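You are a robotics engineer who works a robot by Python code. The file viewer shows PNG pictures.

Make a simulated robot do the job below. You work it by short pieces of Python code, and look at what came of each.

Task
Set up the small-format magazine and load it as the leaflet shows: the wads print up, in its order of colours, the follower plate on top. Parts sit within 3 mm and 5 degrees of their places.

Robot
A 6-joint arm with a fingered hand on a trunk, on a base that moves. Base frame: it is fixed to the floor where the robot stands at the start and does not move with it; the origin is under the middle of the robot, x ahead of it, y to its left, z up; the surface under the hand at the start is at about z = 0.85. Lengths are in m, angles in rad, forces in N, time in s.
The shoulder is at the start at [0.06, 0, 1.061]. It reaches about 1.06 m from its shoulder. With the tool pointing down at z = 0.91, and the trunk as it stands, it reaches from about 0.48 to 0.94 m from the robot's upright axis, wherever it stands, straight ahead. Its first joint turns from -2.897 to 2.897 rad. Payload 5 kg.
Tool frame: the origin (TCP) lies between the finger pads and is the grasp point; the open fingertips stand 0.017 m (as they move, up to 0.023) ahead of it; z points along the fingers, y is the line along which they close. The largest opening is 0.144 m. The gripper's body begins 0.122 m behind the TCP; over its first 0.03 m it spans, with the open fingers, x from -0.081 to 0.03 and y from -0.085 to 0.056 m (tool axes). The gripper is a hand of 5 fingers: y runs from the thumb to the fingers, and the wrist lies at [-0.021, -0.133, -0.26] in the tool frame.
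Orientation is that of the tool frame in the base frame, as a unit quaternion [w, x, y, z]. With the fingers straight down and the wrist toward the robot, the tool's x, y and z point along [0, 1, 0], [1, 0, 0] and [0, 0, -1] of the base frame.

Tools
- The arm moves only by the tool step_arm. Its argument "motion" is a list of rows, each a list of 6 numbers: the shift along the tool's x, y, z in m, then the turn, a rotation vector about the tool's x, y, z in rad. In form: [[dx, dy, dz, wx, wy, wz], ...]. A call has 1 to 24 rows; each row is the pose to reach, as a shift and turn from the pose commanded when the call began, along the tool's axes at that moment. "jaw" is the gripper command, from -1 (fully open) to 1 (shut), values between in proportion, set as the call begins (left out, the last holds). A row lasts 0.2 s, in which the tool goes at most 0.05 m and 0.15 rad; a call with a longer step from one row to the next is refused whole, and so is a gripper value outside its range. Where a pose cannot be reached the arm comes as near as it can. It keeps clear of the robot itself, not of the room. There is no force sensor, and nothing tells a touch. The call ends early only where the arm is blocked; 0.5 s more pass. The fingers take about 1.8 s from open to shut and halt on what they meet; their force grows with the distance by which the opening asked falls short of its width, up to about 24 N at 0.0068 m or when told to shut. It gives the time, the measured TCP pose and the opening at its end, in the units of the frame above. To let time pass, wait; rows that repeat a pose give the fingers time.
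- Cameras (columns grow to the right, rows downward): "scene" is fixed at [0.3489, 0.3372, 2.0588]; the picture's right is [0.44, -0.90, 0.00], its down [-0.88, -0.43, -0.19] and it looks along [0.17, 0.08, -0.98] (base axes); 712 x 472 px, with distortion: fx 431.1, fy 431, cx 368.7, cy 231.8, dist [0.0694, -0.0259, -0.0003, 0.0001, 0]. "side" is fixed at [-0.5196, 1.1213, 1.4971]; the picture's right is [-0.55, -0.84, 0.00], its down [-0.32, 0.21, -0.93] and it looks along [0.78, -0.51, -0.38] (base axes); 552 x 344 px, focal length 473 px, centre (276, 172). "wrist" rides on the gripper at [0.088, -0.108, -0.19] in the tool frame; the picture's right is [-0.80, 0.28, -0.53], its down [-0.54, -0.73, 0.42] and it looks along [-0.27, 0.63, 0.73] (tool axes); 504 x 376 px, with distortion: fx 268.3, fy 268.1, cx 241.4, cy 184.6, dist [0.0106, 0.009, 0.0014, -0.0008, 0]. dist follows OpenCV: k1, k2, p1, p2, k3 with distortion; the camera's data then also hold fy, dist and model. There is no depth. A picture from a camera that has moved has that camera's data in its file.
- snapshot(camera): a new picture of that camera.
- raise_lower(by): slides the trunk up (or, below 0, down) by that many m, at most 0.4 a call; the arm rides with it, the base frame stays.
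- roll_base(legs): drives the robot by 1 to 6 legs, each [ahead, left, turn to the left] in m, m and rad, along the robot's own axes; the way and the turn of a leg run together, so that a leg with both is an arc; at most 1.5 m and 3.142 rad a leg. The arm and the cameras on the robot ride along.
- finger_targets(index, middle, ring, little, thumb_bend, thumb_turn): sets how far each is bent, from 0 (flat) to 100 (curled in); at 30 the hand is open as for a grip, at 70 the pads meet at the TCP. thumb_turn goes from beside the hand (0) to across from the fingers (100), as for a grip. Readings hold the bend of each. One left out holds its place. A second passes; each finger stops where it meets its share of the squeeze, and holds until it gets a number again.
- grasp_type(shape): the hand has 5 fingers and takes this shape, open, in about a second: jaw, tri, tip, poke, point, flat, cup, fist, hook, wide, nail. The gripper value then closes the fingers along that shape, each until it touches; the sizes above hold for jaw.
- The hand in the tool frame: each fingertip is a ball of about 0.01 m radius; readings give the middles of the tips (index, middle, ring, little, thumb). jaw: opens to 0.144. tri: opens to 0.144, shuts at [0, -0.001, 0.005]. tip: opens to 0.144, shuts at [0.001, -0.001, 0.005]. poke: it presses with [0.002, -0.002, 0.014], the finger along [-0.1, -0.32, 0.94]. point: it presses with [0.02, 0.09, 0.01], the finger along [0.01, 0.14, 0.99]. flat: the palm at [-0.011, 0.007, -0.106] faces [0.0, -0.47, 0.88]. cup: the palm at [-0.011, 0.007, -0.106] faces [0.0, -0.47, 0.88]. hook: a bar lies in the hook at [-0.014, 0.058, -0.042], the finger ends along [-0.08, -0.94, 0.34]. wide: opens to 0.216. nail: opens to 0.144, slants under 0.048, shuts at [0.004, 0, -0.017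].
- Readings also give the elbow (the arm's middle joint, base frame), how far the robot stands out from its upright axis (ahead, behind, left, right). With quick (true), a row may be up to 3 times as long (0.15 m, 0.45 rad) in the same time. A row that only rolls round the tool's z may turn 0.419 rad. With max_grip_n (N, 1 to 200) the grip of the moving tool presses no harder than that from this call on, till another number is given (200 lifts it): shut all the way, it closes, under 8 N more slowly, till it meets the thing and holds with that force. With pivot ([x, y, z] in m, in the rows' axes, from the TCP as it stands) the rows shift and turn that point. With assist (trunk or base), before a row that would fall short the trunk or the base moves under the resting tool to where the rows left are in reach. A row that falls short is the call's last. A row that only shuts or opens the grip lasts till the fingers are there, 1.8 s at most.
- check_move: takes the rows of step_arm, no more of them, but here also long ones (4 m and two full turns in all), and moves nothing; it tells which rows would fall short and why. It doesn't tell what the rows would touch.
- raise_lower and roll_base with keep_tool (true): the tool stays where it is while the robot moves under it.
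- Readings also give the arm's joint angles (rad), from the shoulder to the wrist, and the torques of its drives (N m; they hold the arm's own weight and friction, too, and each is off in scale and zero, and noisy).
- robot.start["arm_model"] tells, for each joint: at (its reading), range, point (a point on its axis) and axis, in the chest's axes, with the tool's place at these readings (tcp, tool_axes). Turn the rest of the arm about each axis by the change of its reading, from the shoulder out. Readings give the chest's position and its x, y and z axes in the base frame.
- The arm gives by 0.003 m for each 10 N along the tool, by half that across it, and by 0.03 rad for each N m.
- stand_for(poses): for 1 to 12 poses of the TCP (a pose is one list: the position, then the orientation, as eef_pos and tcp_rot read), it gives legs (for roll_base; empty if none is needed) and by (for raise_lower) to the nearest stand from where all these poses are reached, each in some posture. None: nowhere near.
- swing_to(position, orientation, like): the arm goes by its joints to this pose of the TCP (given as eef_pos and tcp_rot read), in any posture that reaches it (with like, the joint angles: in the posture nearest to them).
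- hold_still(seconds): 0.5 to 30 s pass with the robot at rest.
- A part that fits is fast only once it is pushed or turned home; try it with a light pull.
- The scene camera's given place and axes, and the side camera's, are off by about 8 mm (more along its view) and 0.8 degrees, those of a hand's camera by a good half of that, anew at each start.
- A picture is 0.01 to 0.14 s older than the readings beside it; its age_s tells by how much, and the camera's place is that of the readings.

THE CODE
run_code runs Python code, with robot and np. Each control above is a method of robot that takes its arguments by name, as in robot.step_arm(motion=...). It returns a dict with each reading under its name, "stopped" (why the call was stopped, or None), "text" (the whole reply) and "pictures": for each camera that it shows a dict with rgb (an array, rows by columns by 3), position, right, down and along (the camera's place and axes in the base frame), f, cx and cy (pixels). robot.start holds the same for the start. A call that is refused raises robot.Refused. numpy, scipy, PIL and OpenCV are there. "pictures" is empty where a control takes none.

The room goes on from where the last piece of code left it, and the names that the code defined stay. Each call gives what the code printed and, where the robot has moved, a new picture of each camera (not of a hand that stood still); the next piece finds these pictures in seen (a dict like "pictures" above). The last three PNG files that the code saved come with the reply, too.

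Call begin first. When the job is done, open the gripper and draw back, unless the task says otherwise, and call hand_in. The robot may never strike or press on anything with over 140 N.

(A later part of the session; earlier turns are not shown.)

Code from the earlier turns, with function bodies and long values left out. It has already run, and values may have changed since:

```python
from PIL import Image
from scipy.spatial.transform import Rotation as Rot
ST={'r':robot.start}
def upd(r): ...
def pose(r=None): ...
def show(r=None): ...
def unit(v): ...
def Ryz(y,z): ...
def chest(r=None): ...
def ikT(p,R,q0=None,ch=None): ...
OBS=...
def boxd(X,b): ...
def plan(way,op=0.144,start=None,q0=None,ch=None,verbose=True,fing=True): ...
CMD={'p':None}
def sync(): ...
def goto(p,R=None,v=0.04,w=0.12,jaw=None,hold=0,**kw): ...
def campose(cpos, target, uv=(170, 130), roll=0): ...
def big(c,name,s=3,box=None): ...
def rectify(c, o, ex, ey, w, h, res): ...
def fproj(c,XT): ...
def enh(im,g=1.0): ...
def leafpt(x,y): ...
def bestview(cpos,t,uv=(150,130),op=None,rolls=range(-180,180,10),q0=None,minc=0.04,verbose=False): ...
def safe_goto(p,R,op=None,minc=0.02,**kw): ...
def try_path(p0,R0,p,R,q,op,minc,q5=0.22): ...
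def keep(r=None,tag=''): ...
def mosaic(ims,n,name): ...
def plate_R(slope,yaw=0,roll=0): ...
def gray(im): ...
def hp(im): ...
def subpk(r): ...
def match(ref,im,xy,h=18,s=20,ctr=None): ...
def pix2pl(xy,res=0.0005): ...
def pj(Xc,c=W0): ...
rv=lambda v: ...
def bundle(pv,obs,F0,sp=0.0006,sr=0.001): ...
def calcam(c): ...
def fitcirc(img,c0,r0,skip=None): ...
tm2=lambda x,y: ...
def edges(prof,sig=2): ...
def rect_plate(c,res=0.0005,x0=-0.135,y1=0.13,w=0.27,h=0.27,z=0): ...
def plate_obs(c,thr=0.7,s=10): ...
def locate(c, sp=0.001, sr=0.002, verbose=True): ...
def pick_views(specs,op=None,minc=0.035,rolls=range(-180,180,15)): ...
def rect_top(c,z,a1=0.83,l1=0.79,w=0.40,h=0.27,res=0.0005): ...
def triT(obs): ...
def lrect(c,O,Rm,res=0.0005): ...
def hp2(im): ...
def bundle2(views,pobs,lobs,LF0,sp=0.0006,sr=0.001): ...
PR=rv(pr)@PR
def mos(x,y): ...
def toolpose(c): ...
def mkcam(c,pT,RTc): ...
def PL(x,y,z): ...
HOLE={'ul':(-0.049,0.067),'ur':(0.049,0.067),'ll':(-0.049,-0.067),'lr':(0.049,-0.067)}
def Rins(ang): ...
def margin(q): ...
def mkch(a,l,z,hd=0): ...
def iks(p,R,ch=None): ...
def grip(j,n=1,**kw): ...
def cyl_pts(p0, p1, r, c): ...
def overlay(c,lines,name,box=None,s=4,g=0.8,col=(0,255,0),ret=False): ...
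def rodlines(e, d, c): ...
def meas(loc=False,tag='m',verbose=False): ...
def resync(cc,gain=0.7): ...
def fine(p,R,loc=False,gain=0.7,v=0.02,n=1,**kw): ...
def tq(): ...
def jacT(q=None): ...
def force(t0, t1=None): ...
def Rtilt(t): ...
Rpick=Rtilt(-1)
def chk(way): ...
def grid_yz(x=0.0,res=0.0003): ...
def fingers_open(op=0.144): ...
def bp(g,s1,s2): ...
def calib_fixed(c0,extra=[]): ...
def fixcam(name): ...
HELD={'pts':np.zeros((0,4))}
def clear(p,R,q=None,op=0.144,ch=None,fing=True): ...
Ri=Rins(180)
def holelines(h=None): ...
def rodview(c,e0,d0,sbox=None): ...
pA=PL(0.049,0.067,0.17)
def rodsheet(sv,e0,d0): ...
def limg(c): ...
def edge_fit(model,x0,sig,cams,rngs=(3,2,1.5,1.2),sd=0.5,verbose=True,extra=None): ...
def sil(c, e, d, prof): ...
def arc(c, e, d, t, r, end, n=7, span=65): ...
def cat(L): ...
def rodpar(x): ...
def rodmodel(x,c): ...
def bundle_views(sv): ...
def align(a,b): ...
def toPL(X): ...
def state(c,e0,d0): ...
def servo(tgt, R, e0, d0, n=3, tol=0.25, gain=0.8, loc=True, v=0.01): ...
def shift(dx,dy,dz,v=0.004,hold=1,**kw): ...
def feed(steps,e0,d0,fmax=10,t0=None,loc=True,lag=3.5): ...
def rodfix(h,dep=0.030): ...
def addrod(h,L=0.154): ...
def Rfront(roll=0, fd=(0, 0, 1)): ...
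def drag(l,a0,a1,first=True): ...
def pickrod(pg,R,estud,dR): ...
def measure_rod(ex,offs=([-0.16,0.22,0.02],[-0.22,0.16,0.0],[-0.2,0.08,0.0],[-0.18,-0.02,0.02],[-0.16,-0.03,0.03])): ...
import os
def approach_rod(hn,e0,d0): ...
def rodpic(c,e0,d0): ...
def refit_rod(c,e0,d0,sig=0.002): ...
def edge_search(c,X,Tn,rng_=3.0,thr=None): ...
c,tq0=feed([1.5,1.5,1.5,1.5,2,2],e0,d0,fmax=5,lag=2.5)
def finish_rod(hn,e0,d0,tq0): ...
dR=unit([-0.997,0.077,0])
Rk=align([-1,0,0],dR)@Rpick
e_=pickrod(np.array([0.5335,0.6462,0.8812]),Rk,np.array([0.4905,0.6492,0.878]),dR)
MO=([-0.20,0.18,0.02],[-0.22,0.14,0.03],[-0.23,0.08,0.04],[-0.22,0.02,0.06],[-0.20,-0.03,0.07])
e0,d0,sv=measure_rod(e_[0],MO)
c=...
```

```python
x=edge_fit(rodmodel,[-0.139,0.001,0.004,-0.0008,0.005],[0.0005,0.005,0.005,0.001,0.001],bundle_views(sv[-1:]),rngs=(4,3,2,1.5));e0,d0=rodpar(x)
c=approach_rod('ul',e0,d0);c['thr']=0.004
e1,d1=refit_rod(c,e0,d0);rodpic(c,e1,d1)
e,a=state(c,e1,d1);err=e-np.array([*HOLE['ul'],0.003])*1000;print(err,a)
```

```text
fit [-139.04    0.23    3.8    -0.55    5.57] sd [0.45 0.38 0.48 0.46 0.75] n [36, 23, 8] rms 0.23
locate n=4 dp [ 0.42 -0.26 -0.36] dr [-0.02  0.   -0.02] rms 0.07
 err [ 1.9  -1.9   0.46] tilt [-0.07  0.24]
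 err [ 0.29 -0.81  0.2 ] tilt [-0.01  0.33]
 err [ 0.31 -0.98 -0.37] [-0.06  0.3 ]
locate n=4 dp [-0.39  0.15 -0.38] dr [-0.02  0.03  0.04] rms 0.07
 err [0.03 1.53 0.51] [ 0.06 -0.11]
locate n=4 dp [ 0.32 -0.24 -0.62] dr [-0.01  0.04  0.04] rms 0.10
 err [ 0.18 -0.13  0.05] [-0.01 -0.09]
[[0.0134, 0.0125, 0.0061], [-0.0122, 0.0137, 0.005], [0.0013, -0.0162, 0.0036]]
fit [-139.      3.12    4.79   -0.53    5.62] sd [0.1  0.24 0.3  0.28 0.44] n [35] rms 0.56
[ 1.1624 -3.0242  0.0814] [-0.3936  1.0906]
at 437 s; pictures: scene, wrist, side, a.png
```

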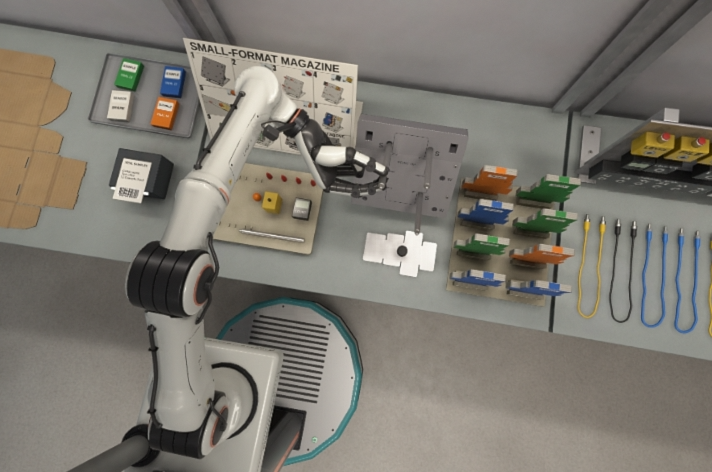

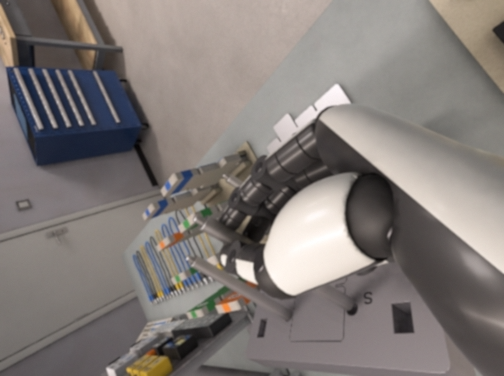

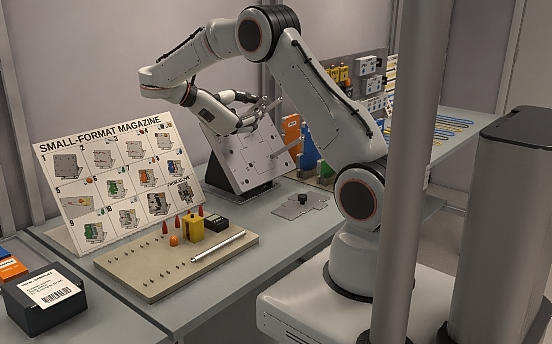

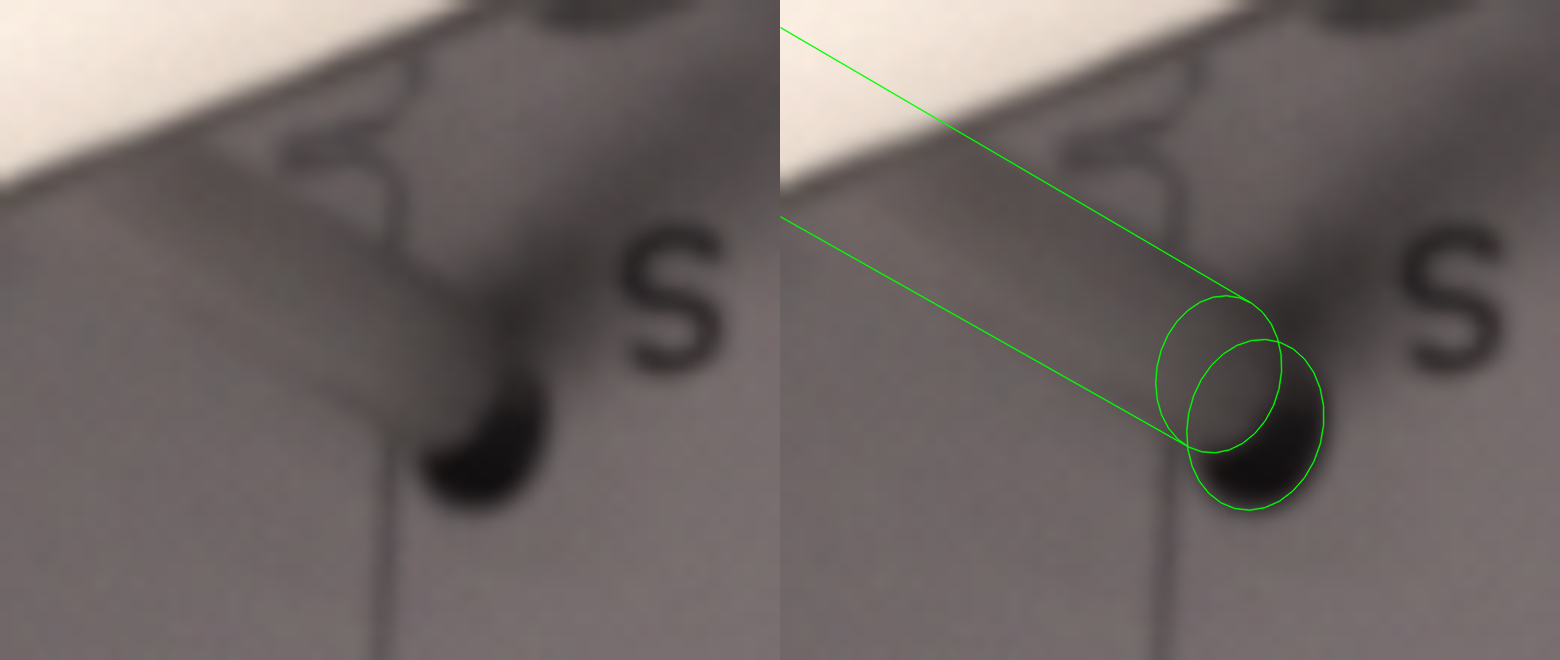

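```python
def final_align(hn,e0,d0,n=3):
    for i in range(n):
        c=meas(True);c['thr']=0.004;e0,d0=refit_rod(c,e0,d0)
        e,a=state(c,e0,d0);err=e-np.array([*HOLE[hn],0.003])*1000;print('err',np.round(err,2),np.round(a,2))
        if np.linalg.norm(err[:2])<0.35:break
        shift(-0.85*err[0],-0.85*err[1],0)
    return e0,d0
shift(-1.0,2.7,0);e0,d0=final_align('ul',e1,d1)
c,tq0=feed([1.5,1.5,1.5,1.5,2,2],e0,d0,fmax=5,lag=2.5)
if state(c,e0,d0)[0][2]<-5: finish_rod('ul',e0,d0,tq0)
else: rodpic(c,e0,d0)
```

```text
fit [-138.99    3.78    4.95   -0.95    5.86] sd [0.1  0.24 0.27 0.27 0.44] n [35] rms 0.48
err [ 0.94 -0.75 -0.33] [-0.34  1.46]
fit [-138.98    3.61    5.14   -1.14    5.95] sd [0.1  0.26 0.27 0.27 0.44] n [36] rms 0.50
err [ 0.26  0.37 -0.19] [-0.38  1.54]
fit [-138.98    3.96    5.11   -1.13    5.92] sd [0.1  0.24 0.26 0.27 0.44] n [37] rms 0.48
err [ 0.24  0.03 -0.14] [-0.39  1.68]
e [-49.4  67.    1.6] tilt [-0.4  1.7] F [0. 0. 0.] lag 0.0 op 0.0066
e [-49.5  67.3   0.3] tilt [-0.4  1.7] F [-0.5 -0.   1.7] lag 0.2 op 0.0066
e [-49.7  67.2  -1.4] tilt [-0.4  1.7] F [-0.3 -0.2  1.6] lag 0.0 op 0.0063
e [-49.8  67.   -3.2] tilt [-0.4  1.7] F [-0.4 -0.6  1.5] lag -0.3 op 0.0063
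e [-50.2  66.7  -4.8] tilt [-0.4  1.6] F [-0.  -0.2  0.7] lag 0.1 op 0.0063
e [-50.6  66.6  -6.3] tilt [-0.4  1.6] F [-0.1 -0.5  1.3] lag 0.7 op 0.0062
e [-50.2  65.8 -25. ] tilt [-0.4  1.7] F [ 0.6 -1.1 -0.4] lag 0.0 op 0.0062
e [-50.1  66.5 -26.6] tilt [-0.4  1.7] F [ 0.9 -1.9 -0.5] lag 0.5 op 0.0062
e [-49.5  66.2 -28.4] tilt [-0.4  1.7] F [ 0.1 -1.9  0.6] lag 0.7 op 0.0062
e [-48.9  65.7 -29.9] tilt [-0.5  1.7] F [ 0.6 -1.6  1.7] lag 1.2 op 0.0062
e [-49.   66.1 -30.1] tilt [-0.6  1.6] F [ 1.9 -2.1  9.3] lag 3.0 op 0.0063
at 451 s; pictures: scene, wrist, side, a.png
```

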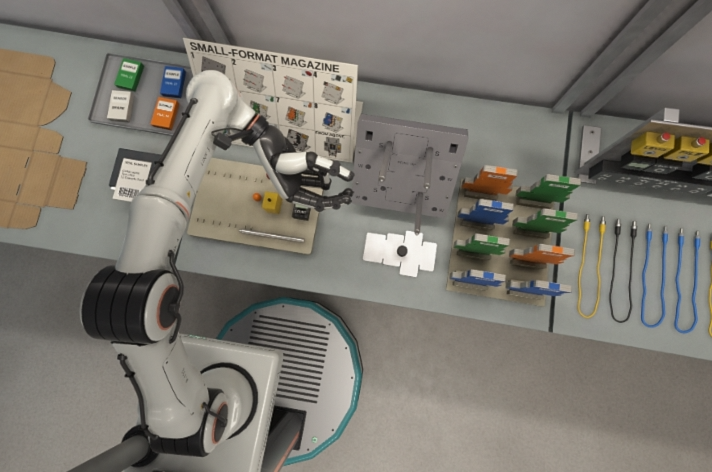

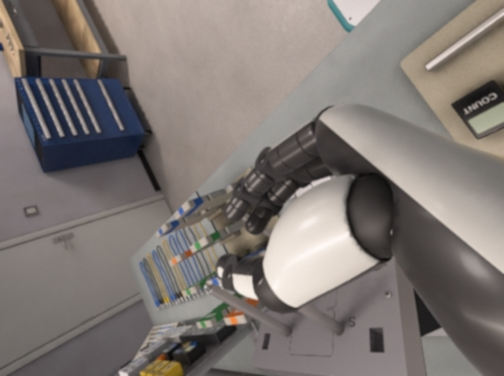

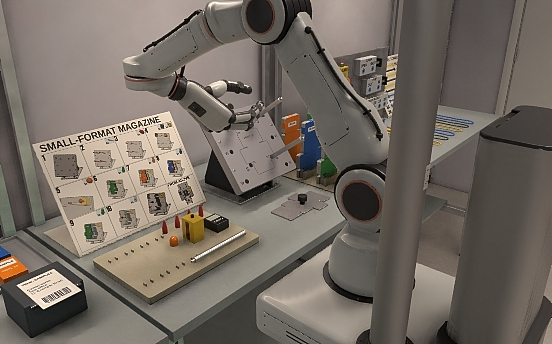

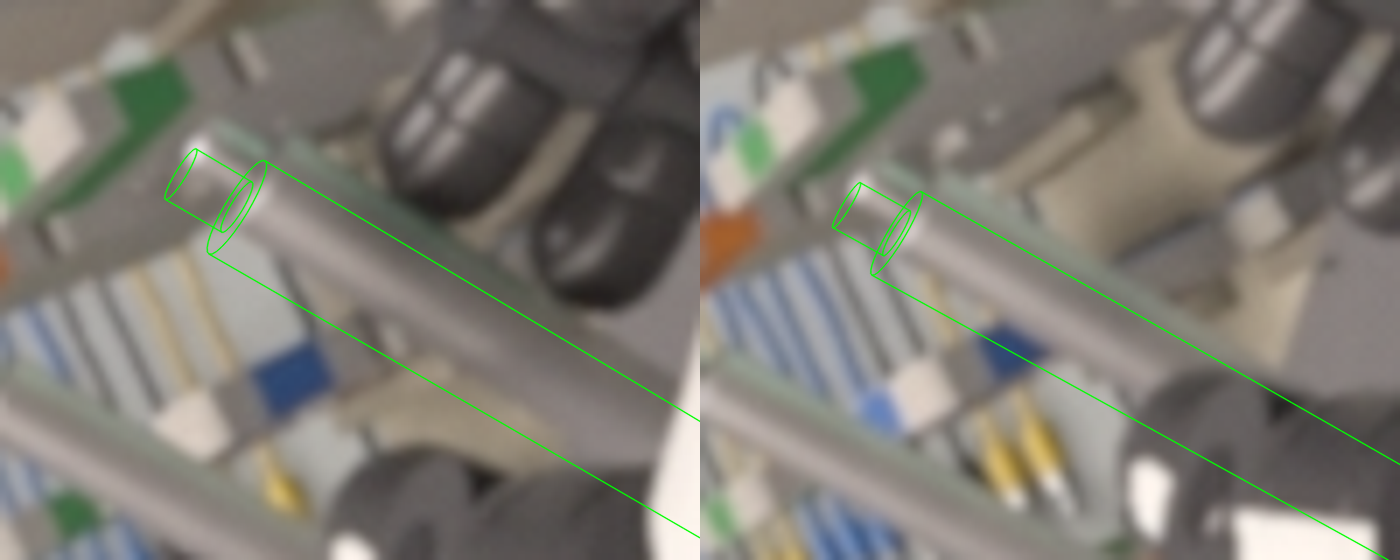

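```python
def Ryaw(deg): return Rot.from_euler('z',deg,degrees=True).as_matrix()@Rpick   # 0: fingers to the left; -90: fingers ahead
grip(0.68)
way=[(np.array([0.60,0.47,1.19]),Ryz([0,0.5,-0.87],[0,-0.87,-0.5])),(np.array([0.60,0.53,1.08]),Rpick),(np.array([0.59,0.493,1.0]),Ryaw(-90)),(np.array([0.591,0.493,0.887]),Ryaw(-90)),(np.array([0.578,0.495,0.887]),Ryaw(-90)),(np.array([0.580,0.497,0.887]),Ryaw(0)),(np.array([0.602,0.497,0.887]),Ryaw(0))]
ok,q=plan(way,op=0.023);print(chk(way)[:200])
```

```text
ik 0.0000 dq 0.06 [-0.22  0.03  0.    1.82 -0.91  1.67 -1.78] {}
ik 0.0000 dq 0.07 [ 0.28  0.13  0.    1.93  0.15  1.59 -2.56] {}
ik 0.0000 dq 0.17 [ 0.21 -0.21  0.    2.53  0.48  0.28 -0.79] {}
ik 0.0073 dq 0.50 [ 0.21  0.12  0.    2.57  2.45  0.25 -2.76] {'table': (0.021, 11), 'tray': (0.001, 11), 'yellow': (0.006, 16), 'counter': (0.014, 15)}
ik 0.0365 dq 0.03 [ 0.21  0.09  0.    2.57  2.46  0.26 -2.78] {'table': (0.021, 11), 'tray': (0.001, 11), 'yellow': (0.016, 16), 'counter': (0.027, 15)}
ik 0.0292 dq 0.20 [ 0.37  0.44  0.    2.08  0.38  1.18 -2.77] {'table': (0.021, 11), 'tray': (0.001, 11), 'yellow': (0.009, 25), 'counter': (0.027, 15)}
ik 0.0000 dq 0.03 [ 0.35  0.48  0.    2.01  0.37  1.2  -2.75] {'table': (0.021, 11), 'tray': (0.001, 11), 'yellow': (0.004, 24), 'counter': (0.037, 20)}
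would fall short: row 4, 5, 6 (row 4: joint 3 at its end (1 is at the shoulder); short by 0.048 m and 0.0 rad; another posture of the arm reaches the last pose; with assist the robot looks for a place
at 452 s; pictures: scene, wrist, side
```

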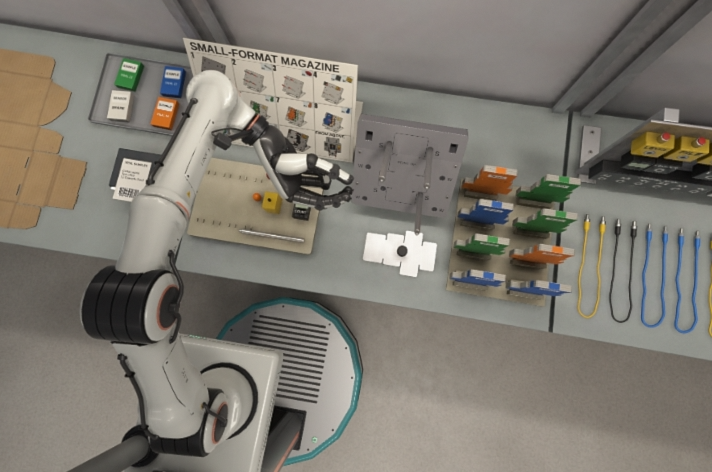

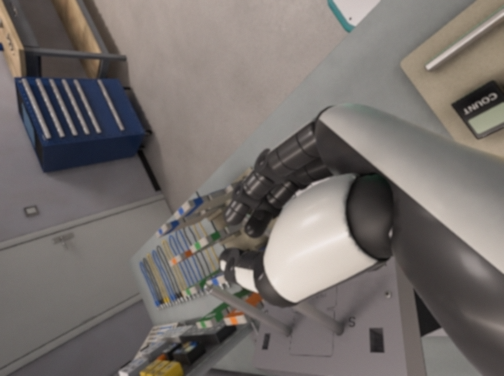

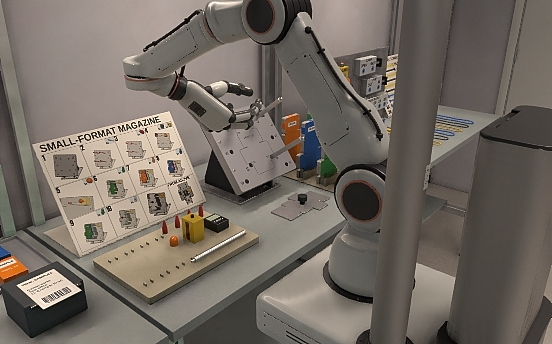

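```python
for p,R in way[:2]: safe_goto(p,R,op=0.023)
p0,R0=pose()
for da,dz in ((-0.15,-0.1),(-0.2,-0.12)):
    c_,Rc_=chest();ch=(c_+[da,0,dz],Rc_);q0,e=ikT(p0,R0,None,ch);print(da,dz,np.round(q0,2),e)
    plan(way[2:],op=0.023,q0=q0,ch=ch)
```

```text
-0.15 -0.1 [ 0.22  0.49  0.    1.2  -0.03  1.95 -2.45] 1.9840580419589605e-07
ik 0.0000 dq 0.13 [ 0.14  0.05  0.    1.98  0.03  0.57 -0.42] {}
ik 0.0000 dq 0.08 [ 0.14  0.21  0.    2.1   0.32  0.26 -0.56] {'table': (0.021, 11), 'tray': (0.001, 11), 'yellow': (0.006, 16), 'counter': (0.014, 15)}
ik 0.0000 dq 0.04 [ 0.14  0.18  0.    2.14  0.34  0.25 -0.57] {'table': (0.021, 11), 'tray': (0.001, 11), 'yellow': (0.016, 16), 'counter': (0.027, 15)}
ik 0.0000 dq 0.22 [ 0.27  0.59  0.    1.53  0.18  1.53 -2.56] {'table': (0.021, 11), 'tray': (0.001, 11), 'yellow': (0.009, 25), 'counter': (0.027, 15)}
ik 0.0000 dq 0.05 [ 0.26  0.65  0.    1.44  0.17  1.56 -2.55] {'table': (0.021, 11), 'tray': (0.001, 11), 'yellow': (0.004, 24), 'counter': (0.037, 20)}
-0.2 -0.12 [ 0.2   0.68  0.    0.85 -0.11  2.13 -2.44] 1.8737658272003142e-06
ik 0.0000 dq 0.12 [ 0.12  0.16  0.    1.8  -0.03  0.65 -0.39] {}
ik 0.0000 dq 0.05 [ 0.12  0.3   0.    1.92  0.16  0.36 -0.43] {'table': (0.021, 11), 'tray': (0.001, 11), 'yellow': (0.006, 16), 'counter': (0.014, 15)}
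ik 0.0000 dq 0.04 [ 0.12  0.27  0.    1.97  0.17  0.34 -0.44] {'table': (0.021, 11), 'tray': (0.001, 11), 'yellow': (0.016, 16), 'counter': (0.027, 15)}
ik 0.0000 dq 0.19 [ 0.25  0.7   0.    1.29  0.13  1.64 -2.52] {'table': (0.021, 11), 'tray': (0.001, 11), 'yellow': (0.009, 25), 'counter': (0.027, 15)}
ik 0.0000 dq 0.06 [ 0.24  0.77  0.    1.18  0.1   1.68 -2.51] {'table': (0.021, 11), 'tray': (0.001, 11), 'yellow': (0.004, 24), 'counter': (0.037, 20)}
at 457 s; pictures: scene, wrist, side
```

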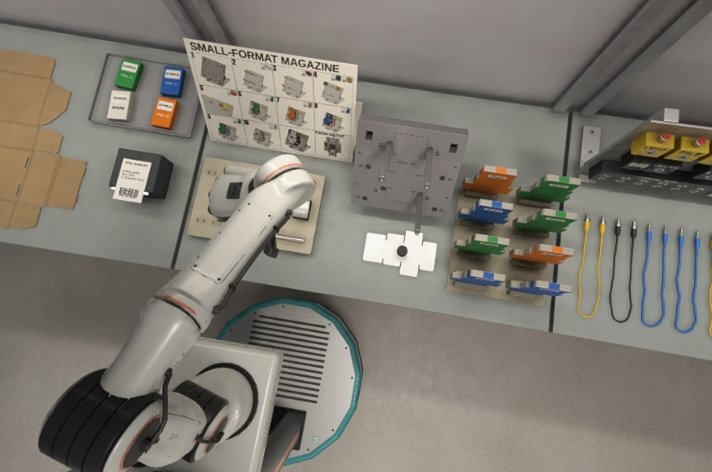

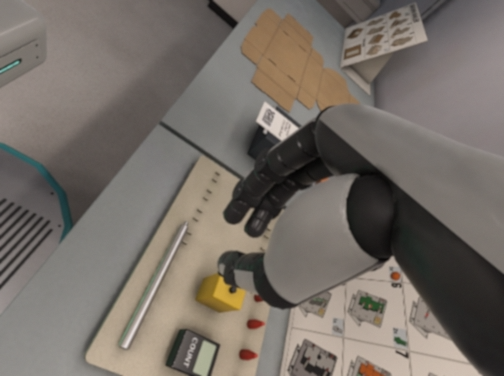

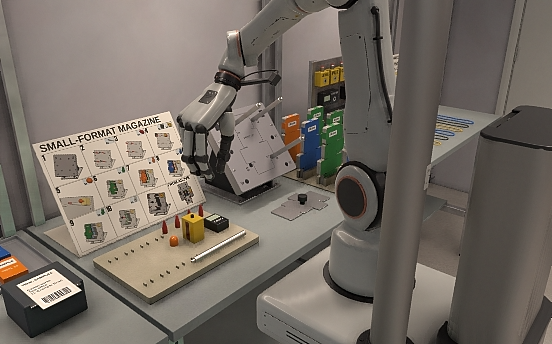

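```python
def base_to(a,l,hd=0.0,keep_tool=False):
    c_,Rc_=chest();d=Rc_.T@(np.array([a,l,c_[2]])-c_);h0=np.arctan2(Rc_[1,0],Rc_[0,0])
    kw={'keep_tool':True} if keep_tool else {}
    legs=[[float(d[0]),float(d[1]),0]]
    if abs(np.radians(hd)-h0)>0.02:legs.append([0,0,float(np.radians(hd)-h0)])
    r=upd(robot.roll_base(legs=legs,**kw));sync();print('chest',chest()[0])
def trunk_to(z,keep_tool=True):
    kw={'keep_tool':True} if keep_tool else {}
    r=upd(robot.raise_lower(by=float(z-chest()[0][2]),**kw));sync();print('chest',chest()[0],r['trunk travel left (down, up)'])
base_to(-0.085,0.533);trunk_to(1.02);show()
ok,q=plan(way[2:],op=0.023);print(chk(way[2:])[:100])
safe_goto(*way[2],op=0.023)
cc=fine(np.array([0.591,0.493,0.95]),Ryaw(-90))
overlay(cc,rodlines(np.array([0.591,0.433,0.878]),np.array([0,1.,0]),cc),'a.png',(60,130,360,376),5)
```

```text
chest [-0.0819  0.5315  1.1593]
chest [-0.0838  0.533   1.0228] [-0.429, 0.161]
t 460.9 p [0.4007 0.5244 1.0811] x [-1.      0.0056  0.0003] y [ 0.0056  0.9999 -0.0161] z [-0.0004 -0.0161 -0.9999] open 0.0232 q [0.286, 0.044, 0.0, 1.695, -0.04, 1.957, -2.541]
ik 0.0000 dq 0.12 [ 0.12  0.15  0.    1.78 -0.05  0.69 -0.39] {}
ik 0.0000 dq 0.05 [ 0.12  0.27  0.    1.91  0.12  0.39 -0.41] {'table': (0.021, 11), 'tray': (0.001, 11), 'yellow': (0.006, 16), 'counter': (0.014, 15)}
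ik 0.0000 dq 0.04 [ 0.11  0.24  0.    1.96  0.13  0.38 -0.41] {'table': (0.021, 11), 'tray': (0.001, 11), 'yellow': (0.016, 16), 'counter': (0.027, 15)}
ik 0.0000 dq 0.18 [ 0.25  0.68  0.    1.29  0.11  1.67 -2.51] {'table': (0.021, 11), 'tray': (0.001, 11), 'yellow': (0.009, 25), 'counter': (0.027, 15)}
ik 0.0000 dq 0.06 [ 0.24  0.75  0.    1.18  0.09  1.71 -2.5 ] {'table': (0.021, 11), 'tray': (0.001, 11), 'yellow': (0.004, 24), 'counter': (0.037, 20)}
every row is in reach
fingertips at the last pose, as now bent (base frame): [[0.413, 0.669, 0.882],
fine err [ 0.48 -0.18  0.14] [ 0.01  0.07 -0.26]
at 466 s; pictures: scene, wrist, side, a.png
```

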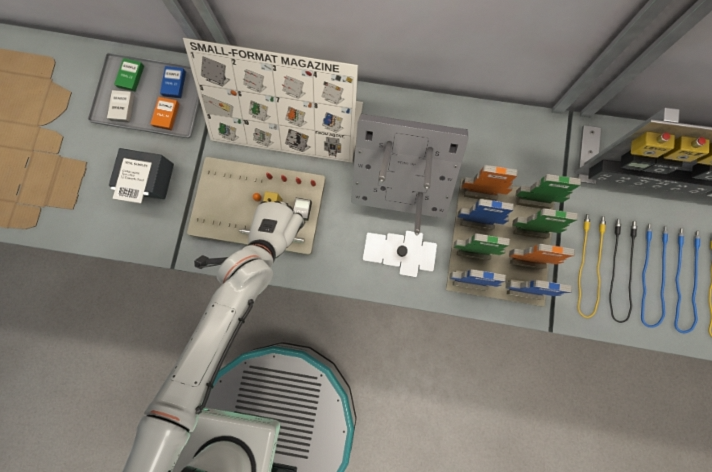

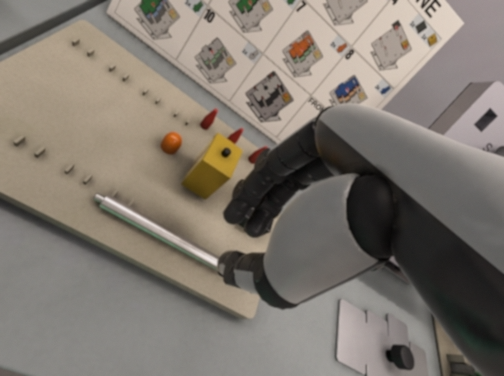

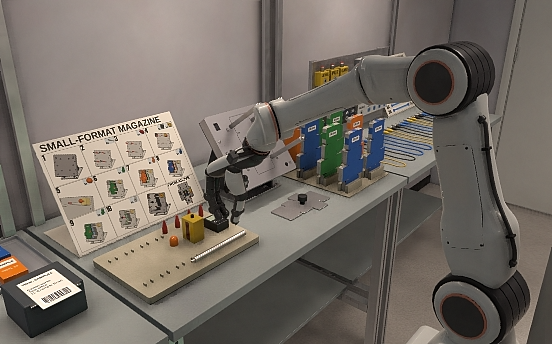

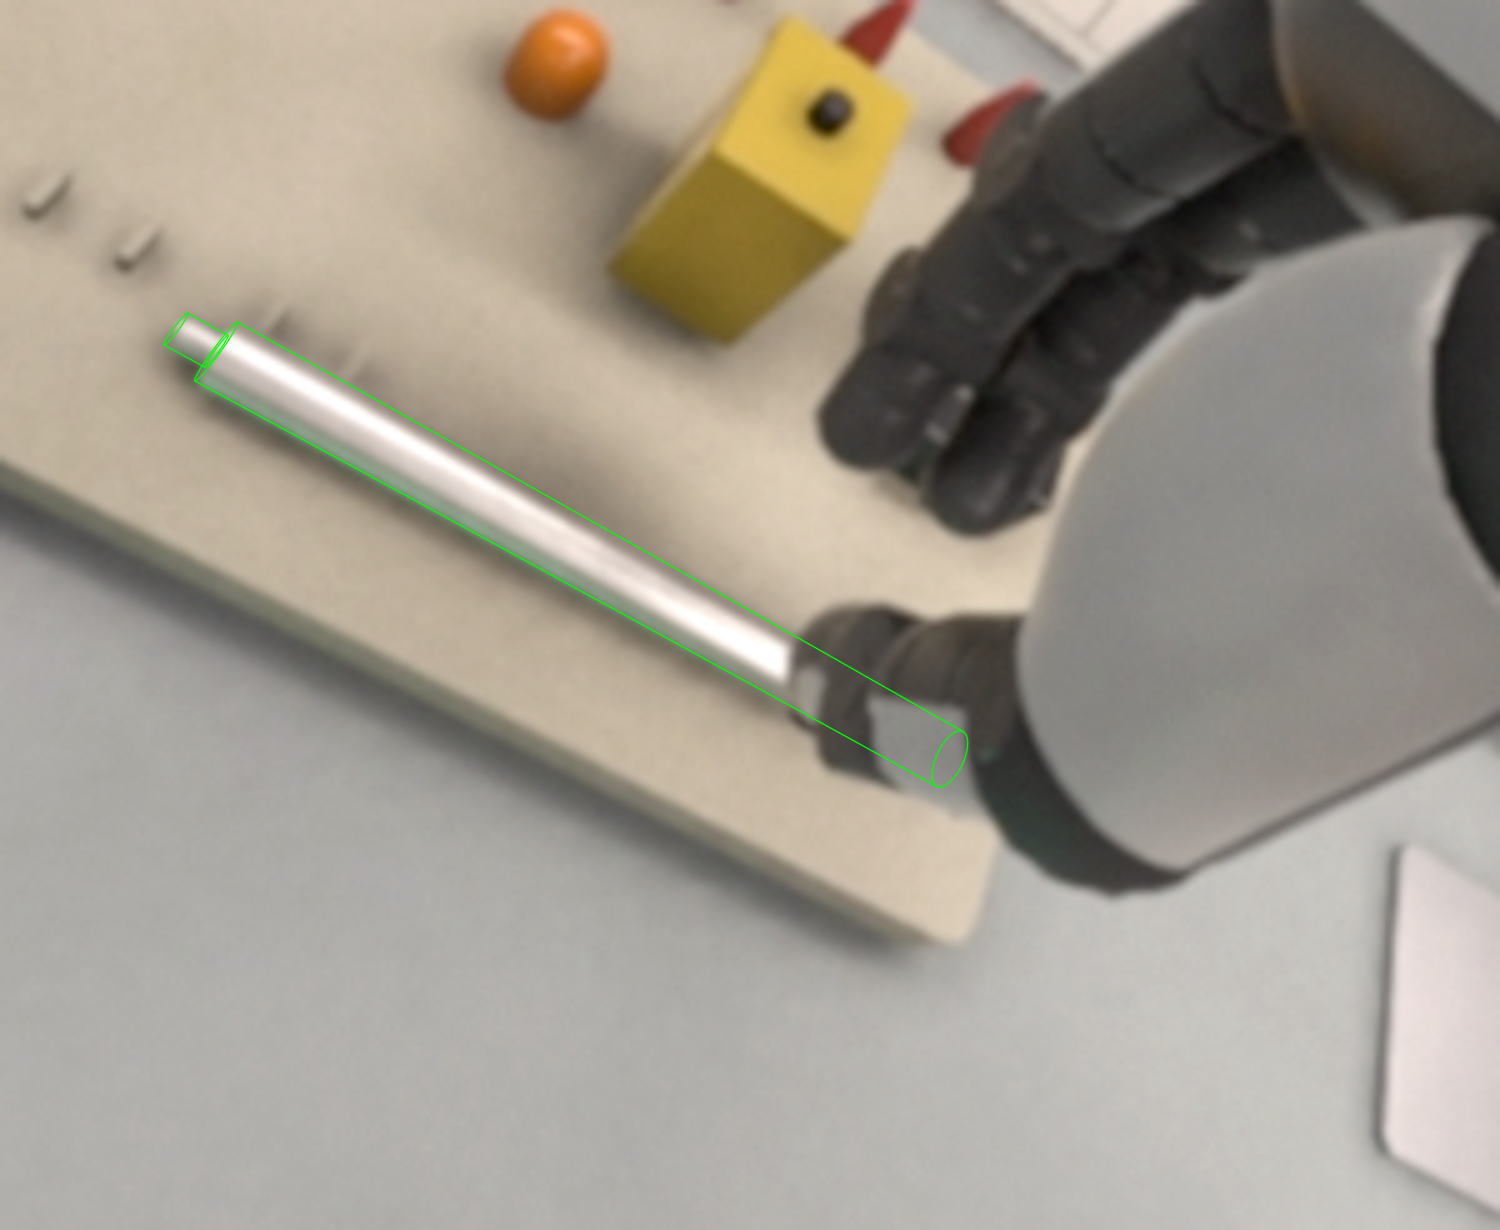

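```python
goto([0.591,0.493,0.90],v=0.01);goto([0.591,0.493,0.887],v=0.006,hold=1)
r=grip(1.0,max_grip_n=10);print(r['opening'],np.array(r['fingertips'])[[0,1,4]].tolist());c=meas();print(c['tp'])
eh=np.array([-0.060,-0.001,0.009]);ims=[]
def rp(c): return overlay(c,rodlines(c['tp']+c['tR']@eh,c['tR'][:,0],c),'',(70,110,370,330),2.6,ret=True)
ims.append(rp(c))
for yaw,p in ((-80,[0.589,0.494,0.887]),(-60,[0.587,0.495,0.887]),(-40,[0.586,0.496,0.887])):
    goto(p,Ryaw(yaw),w=0.04,hold=1);c=meas();ims.append(rp(c));print(c['tp'],c['tips'][[0,1,4],1])
mosaic(ims,2,'a.png')
```

```text
0.007 [[0.0127, 0.0134, 0.006], [-0.0115, 0.0124, 0.0063], [0.0002, -0.016, 0.0048]]
[0.5917 0.4931 0.8877]
[0.5903 0.4945 0.8882] [ 0.0142  0.0122 -0.0164]
[0.5879 0.4948 0.8881] [ 0.0142  0.0122 -0.0161]
[0.5865 0.4958 0.8875] [ 0.0142  0.0113 -0.0151]
at 475 s; pictures: scene, wrist, side, a.png
```

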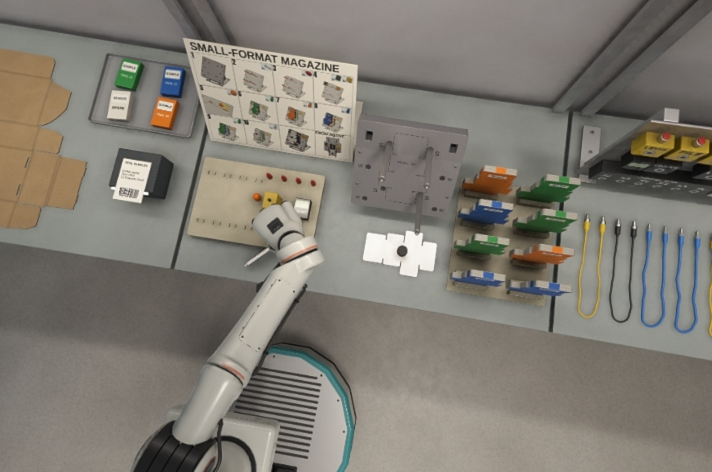

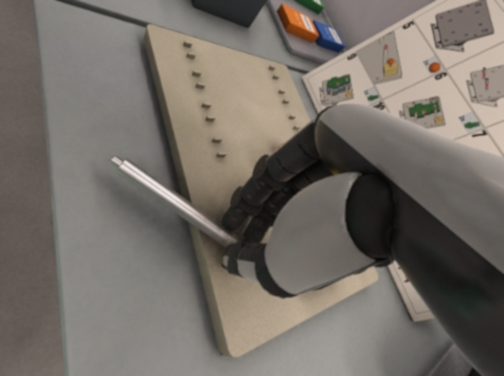

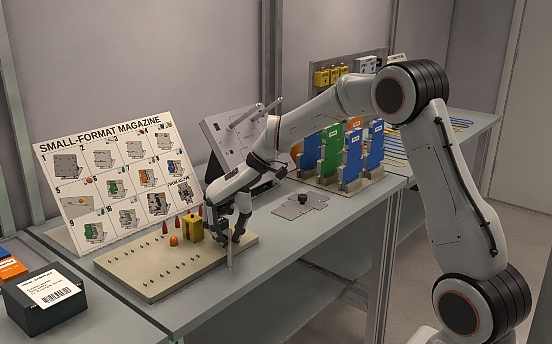

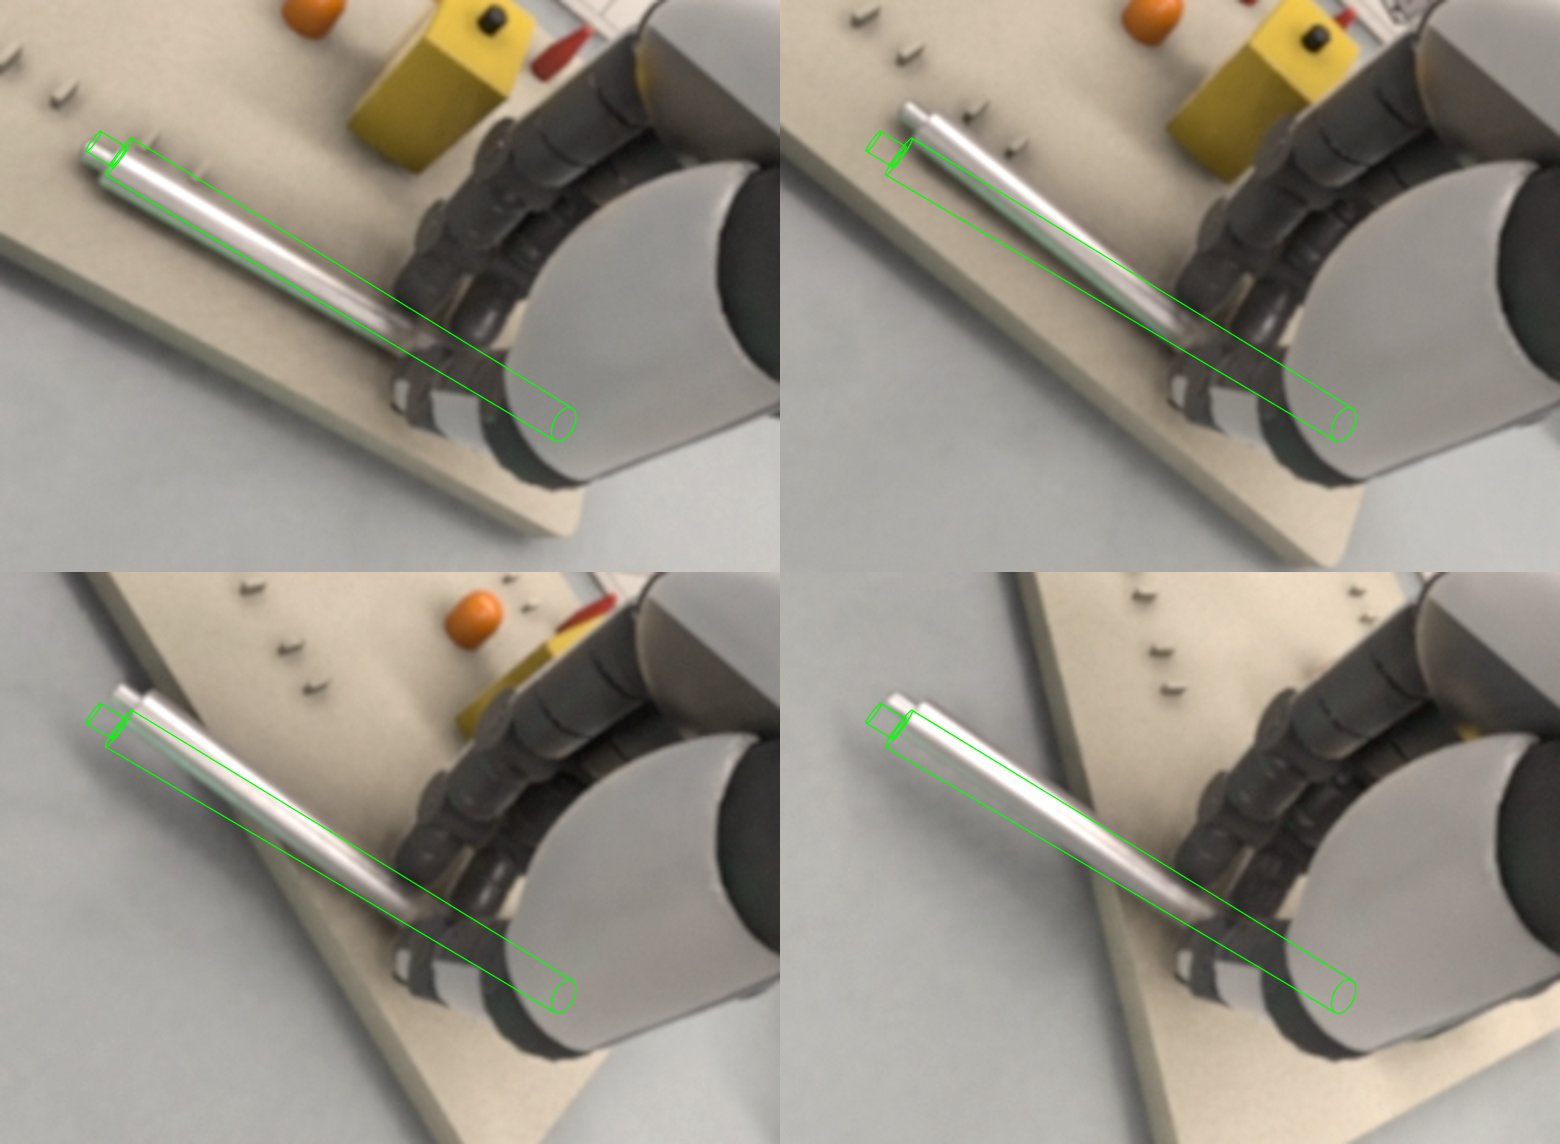

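```python
ims=[]
for yaw,p in ((-15,[0.586,0.497,0.887]),(3,[0.587,0.4985,0.887]),(2,[0.602,0.4985,0.887])):
    goto(p,Ryaw(yaw),w=0.04,v=0.005,hold=1);c=meas();ims.append(rp(c));print(c['tp'],c['tips'][[0,1,4],1])
grip(0.72);c=meas();ims.append(rp(c))
mosaic(ims,2,'b.png')
goto([0.595,0.4985,0.91],v=0.01);goto([0.55,0.4985,0.95],Rpick,hold=1);grip(0.66);c=meas()
Image.fromarray(enh(rect_top(c,0.878,a1=0.72,l1=0.60,w=0.2,h=0.27,res=0.00025),0.8)).save('a.png')
```

```text
[0.5864 0.4966 0.8883] [ 0.0142  0.0113 -0.0151]
[0.5889 0.4983 0.8886] [ 0.0142  0.0113 -0.0151]
[0.6037 0.4986 0.8871] [ 0.0142  0.0113 -0.0164]
at 485 s; pictures: scene, wrist, side, b.png, a.png
```

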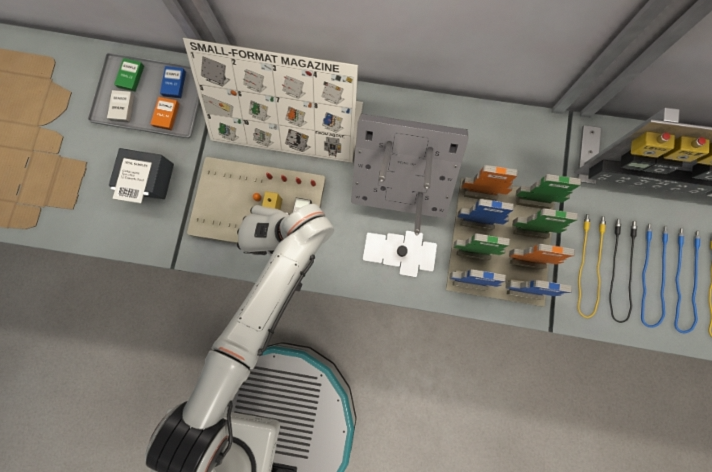

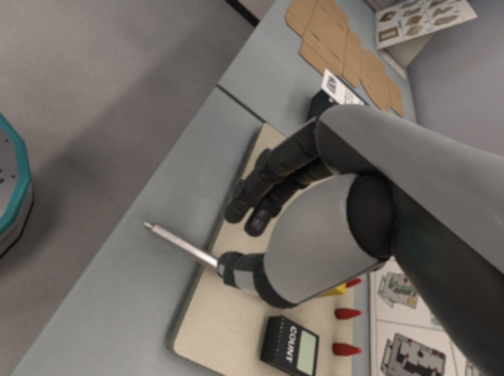

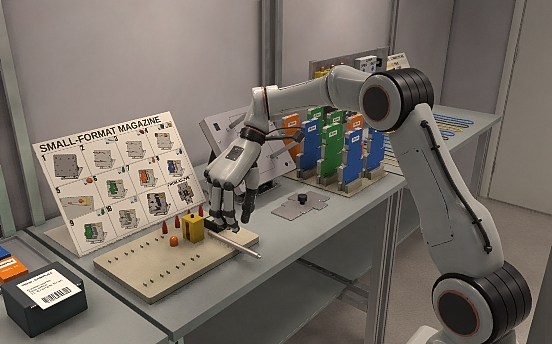

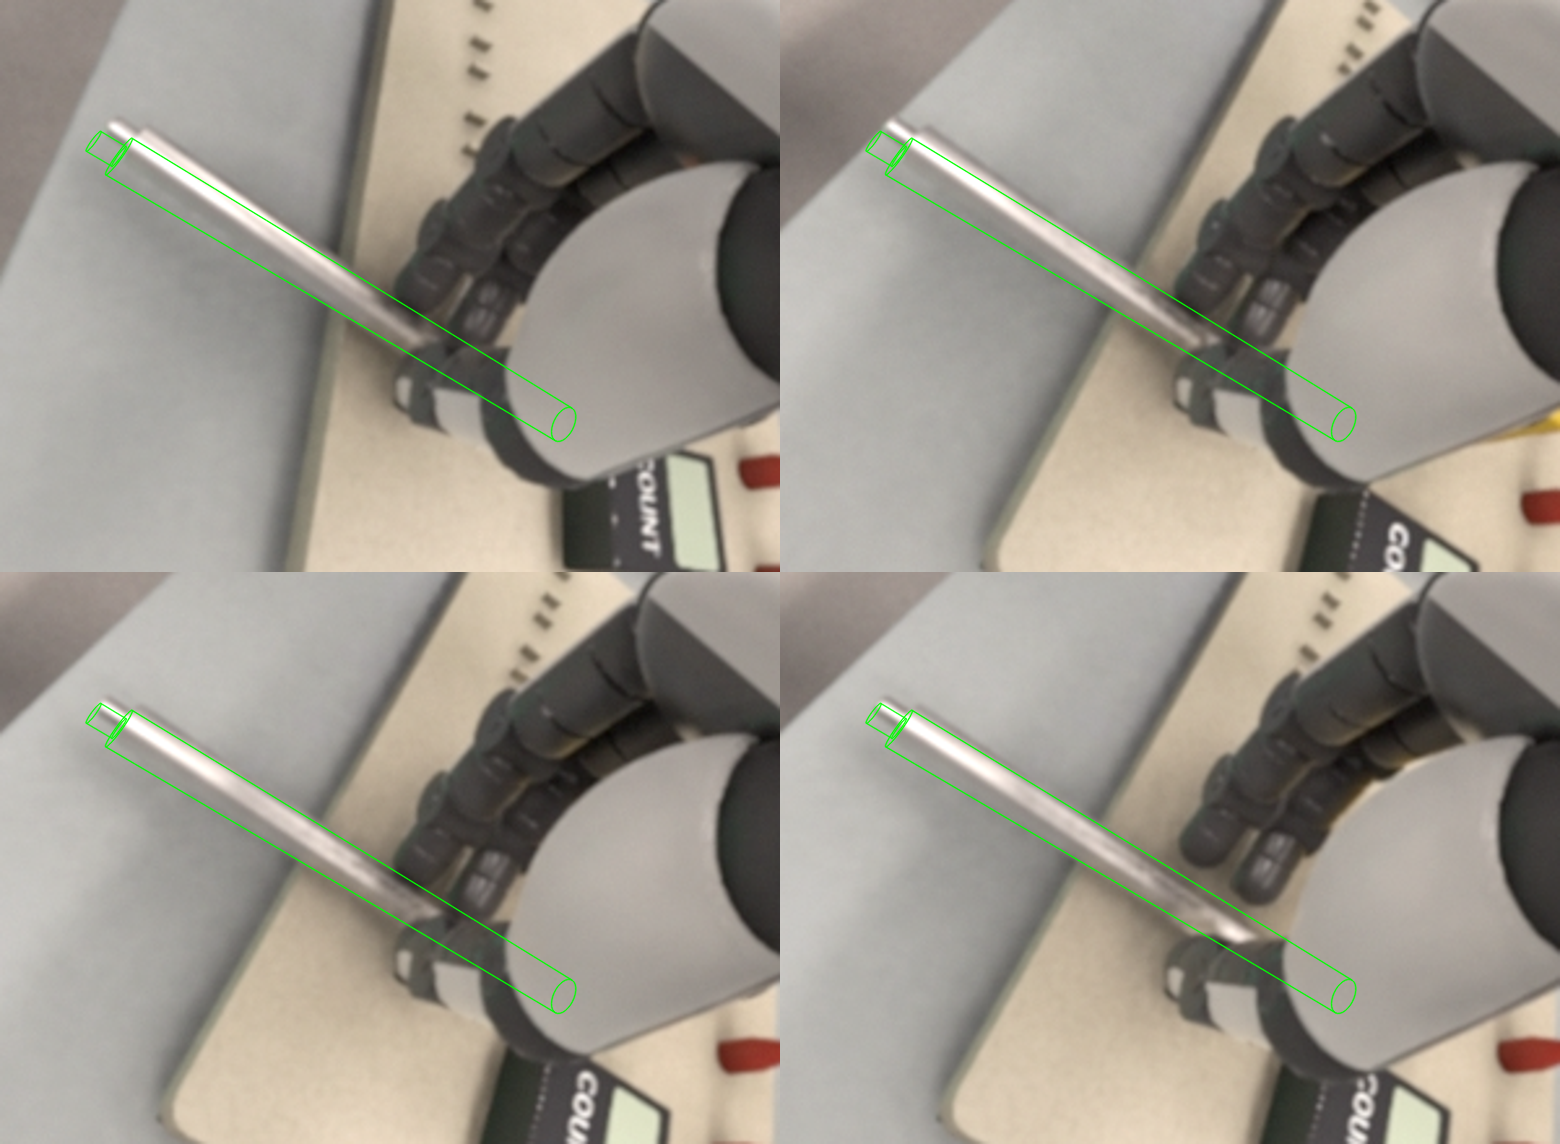

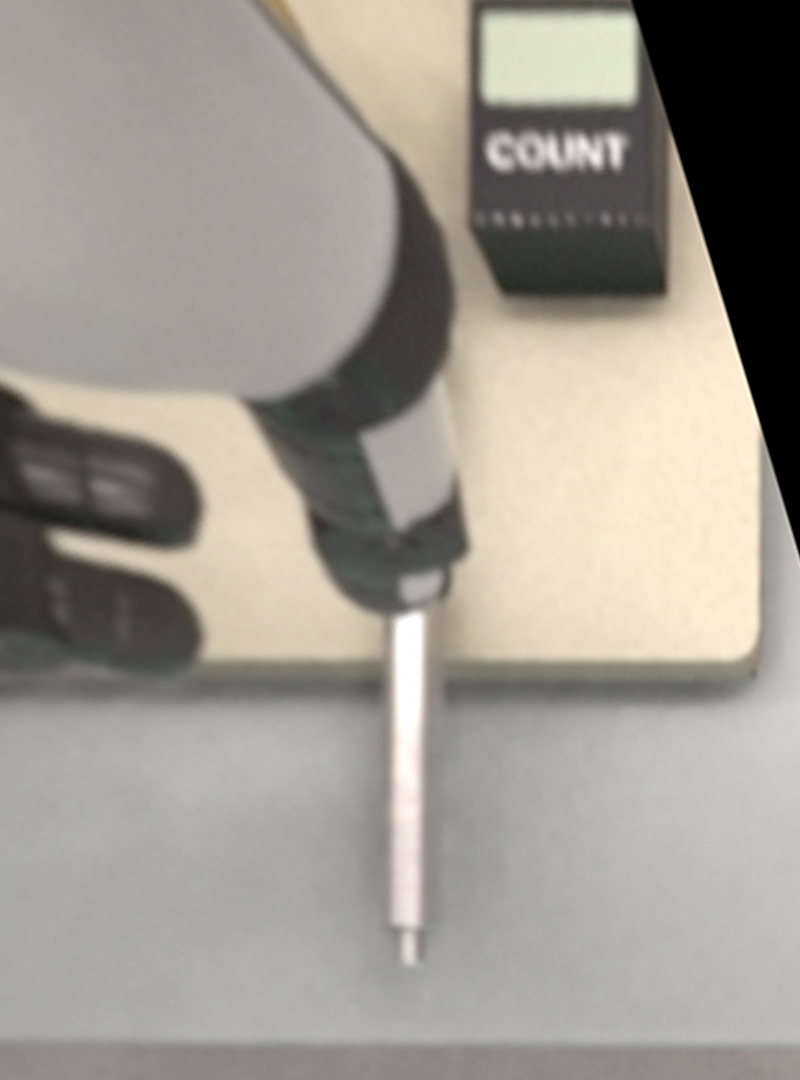

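```python
e_=pickrod(np.array([0.524,0.4968,0.8812]),Rpick,np.array([0.479,0.4968,0.878]),np.array([-1.,0,0]))
safe_goto([0.57,0.62,1.10],Rpick,op=0.012,v=0.025)
trunk_to(1.16);base_to(0.115,0.533,keep_tool=True);show();print(ST['r']['fingertips'])
for p,R in [(np.array([0.54,0.47,1.19]),Ryz([0,0.5,-0.87],[0,-0.87,-0.5]))]: safe_goto(p,R,op=0.012,v=0.025,w=0.07)
e0,d0,sv=measure_rod(e_[0],MO);print(e0,d0);os.remove('c.png');os.remove('b.png')
for c,_,_ in sv:print(c['tips'][[0,1,4]].tolist())
```

```text
fine err [0.51 0.18 0.43] [ 0.11 -0.03 -0.02]
grip 0.0083 [[0.0128, 0.0132, 0.0063], [-0.0121, 0.0151, 0.0048], [0.0004, -0.015, 0.0033]] [-0.1382  0.0006  0.0031]
lifted 0.0083 [[0.0128, 0.0132, 0.0063], [-0.0121, 0.0151, 0.0048], [0.0004, -0.015, 0.0033]]
chest [-0.0827  0.5323  1.1549] [-0.566, 0.024]
chest [0.118  0.5344 1.1554]
t 501.1 p [0.5723 0.6225 1.0988] x [-1.     -0.0004  0.0004] y [-0.0004  0.9999 -0.0161] z [-0.0004 -0.0161 -0.9999] open 0.0082 q [0.087, -0.016, 0.0, 2.049, 0.234, 1.491, -2.361]
[[0.0128, 0.0132, 0.0063], [-0.0127, 0.0142, 0.0048], [-0.0362, -0.0058, -0.0934], [-0.052, -0.0079, -0.1001], [0.0004, -0.015, 0.0033]]
fit [-137.79    5.16    7.55   -0.18    3.51] sd [0.46 0.26 0.38 0.31 0.54] n [31, 23, 11, 35, 23, 12, 35, 23, 12, 32, 23, 11, 33, 21, 8] rms 0.23
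[-0.1378  0.0052  0.0076] [ 0.9988 -0.0386 -0.0293]
[[0.0128, 0.0132, 0.0063], [-0.0127, 0.0142, 0.0048], [0.0004, -0.015, 0.0033]]
[[0.0128, 0.0132, 0.0063], [-0.0127, 0.0142, 0.0048], [0.0004, -0.015, 0.0033]]
[[0.0128, 0.0132, 0.0063], [-0.0127, 0.0142, 0.0048], [0.0004, -0.015, 0.0033]]
[[0.0128, 0.0132, 0.0063], [-0.0127, 0.0142, 0.0048], [0.0004, -0.015, 0.0033]]
[[0.0128, 0.0132, 0.0063], [-0.0127, 0.0142, 0.0048], [0.0004, -0.015, 0.0033]]
at 513 s; pictures: scene, wrist, side, a.png
```

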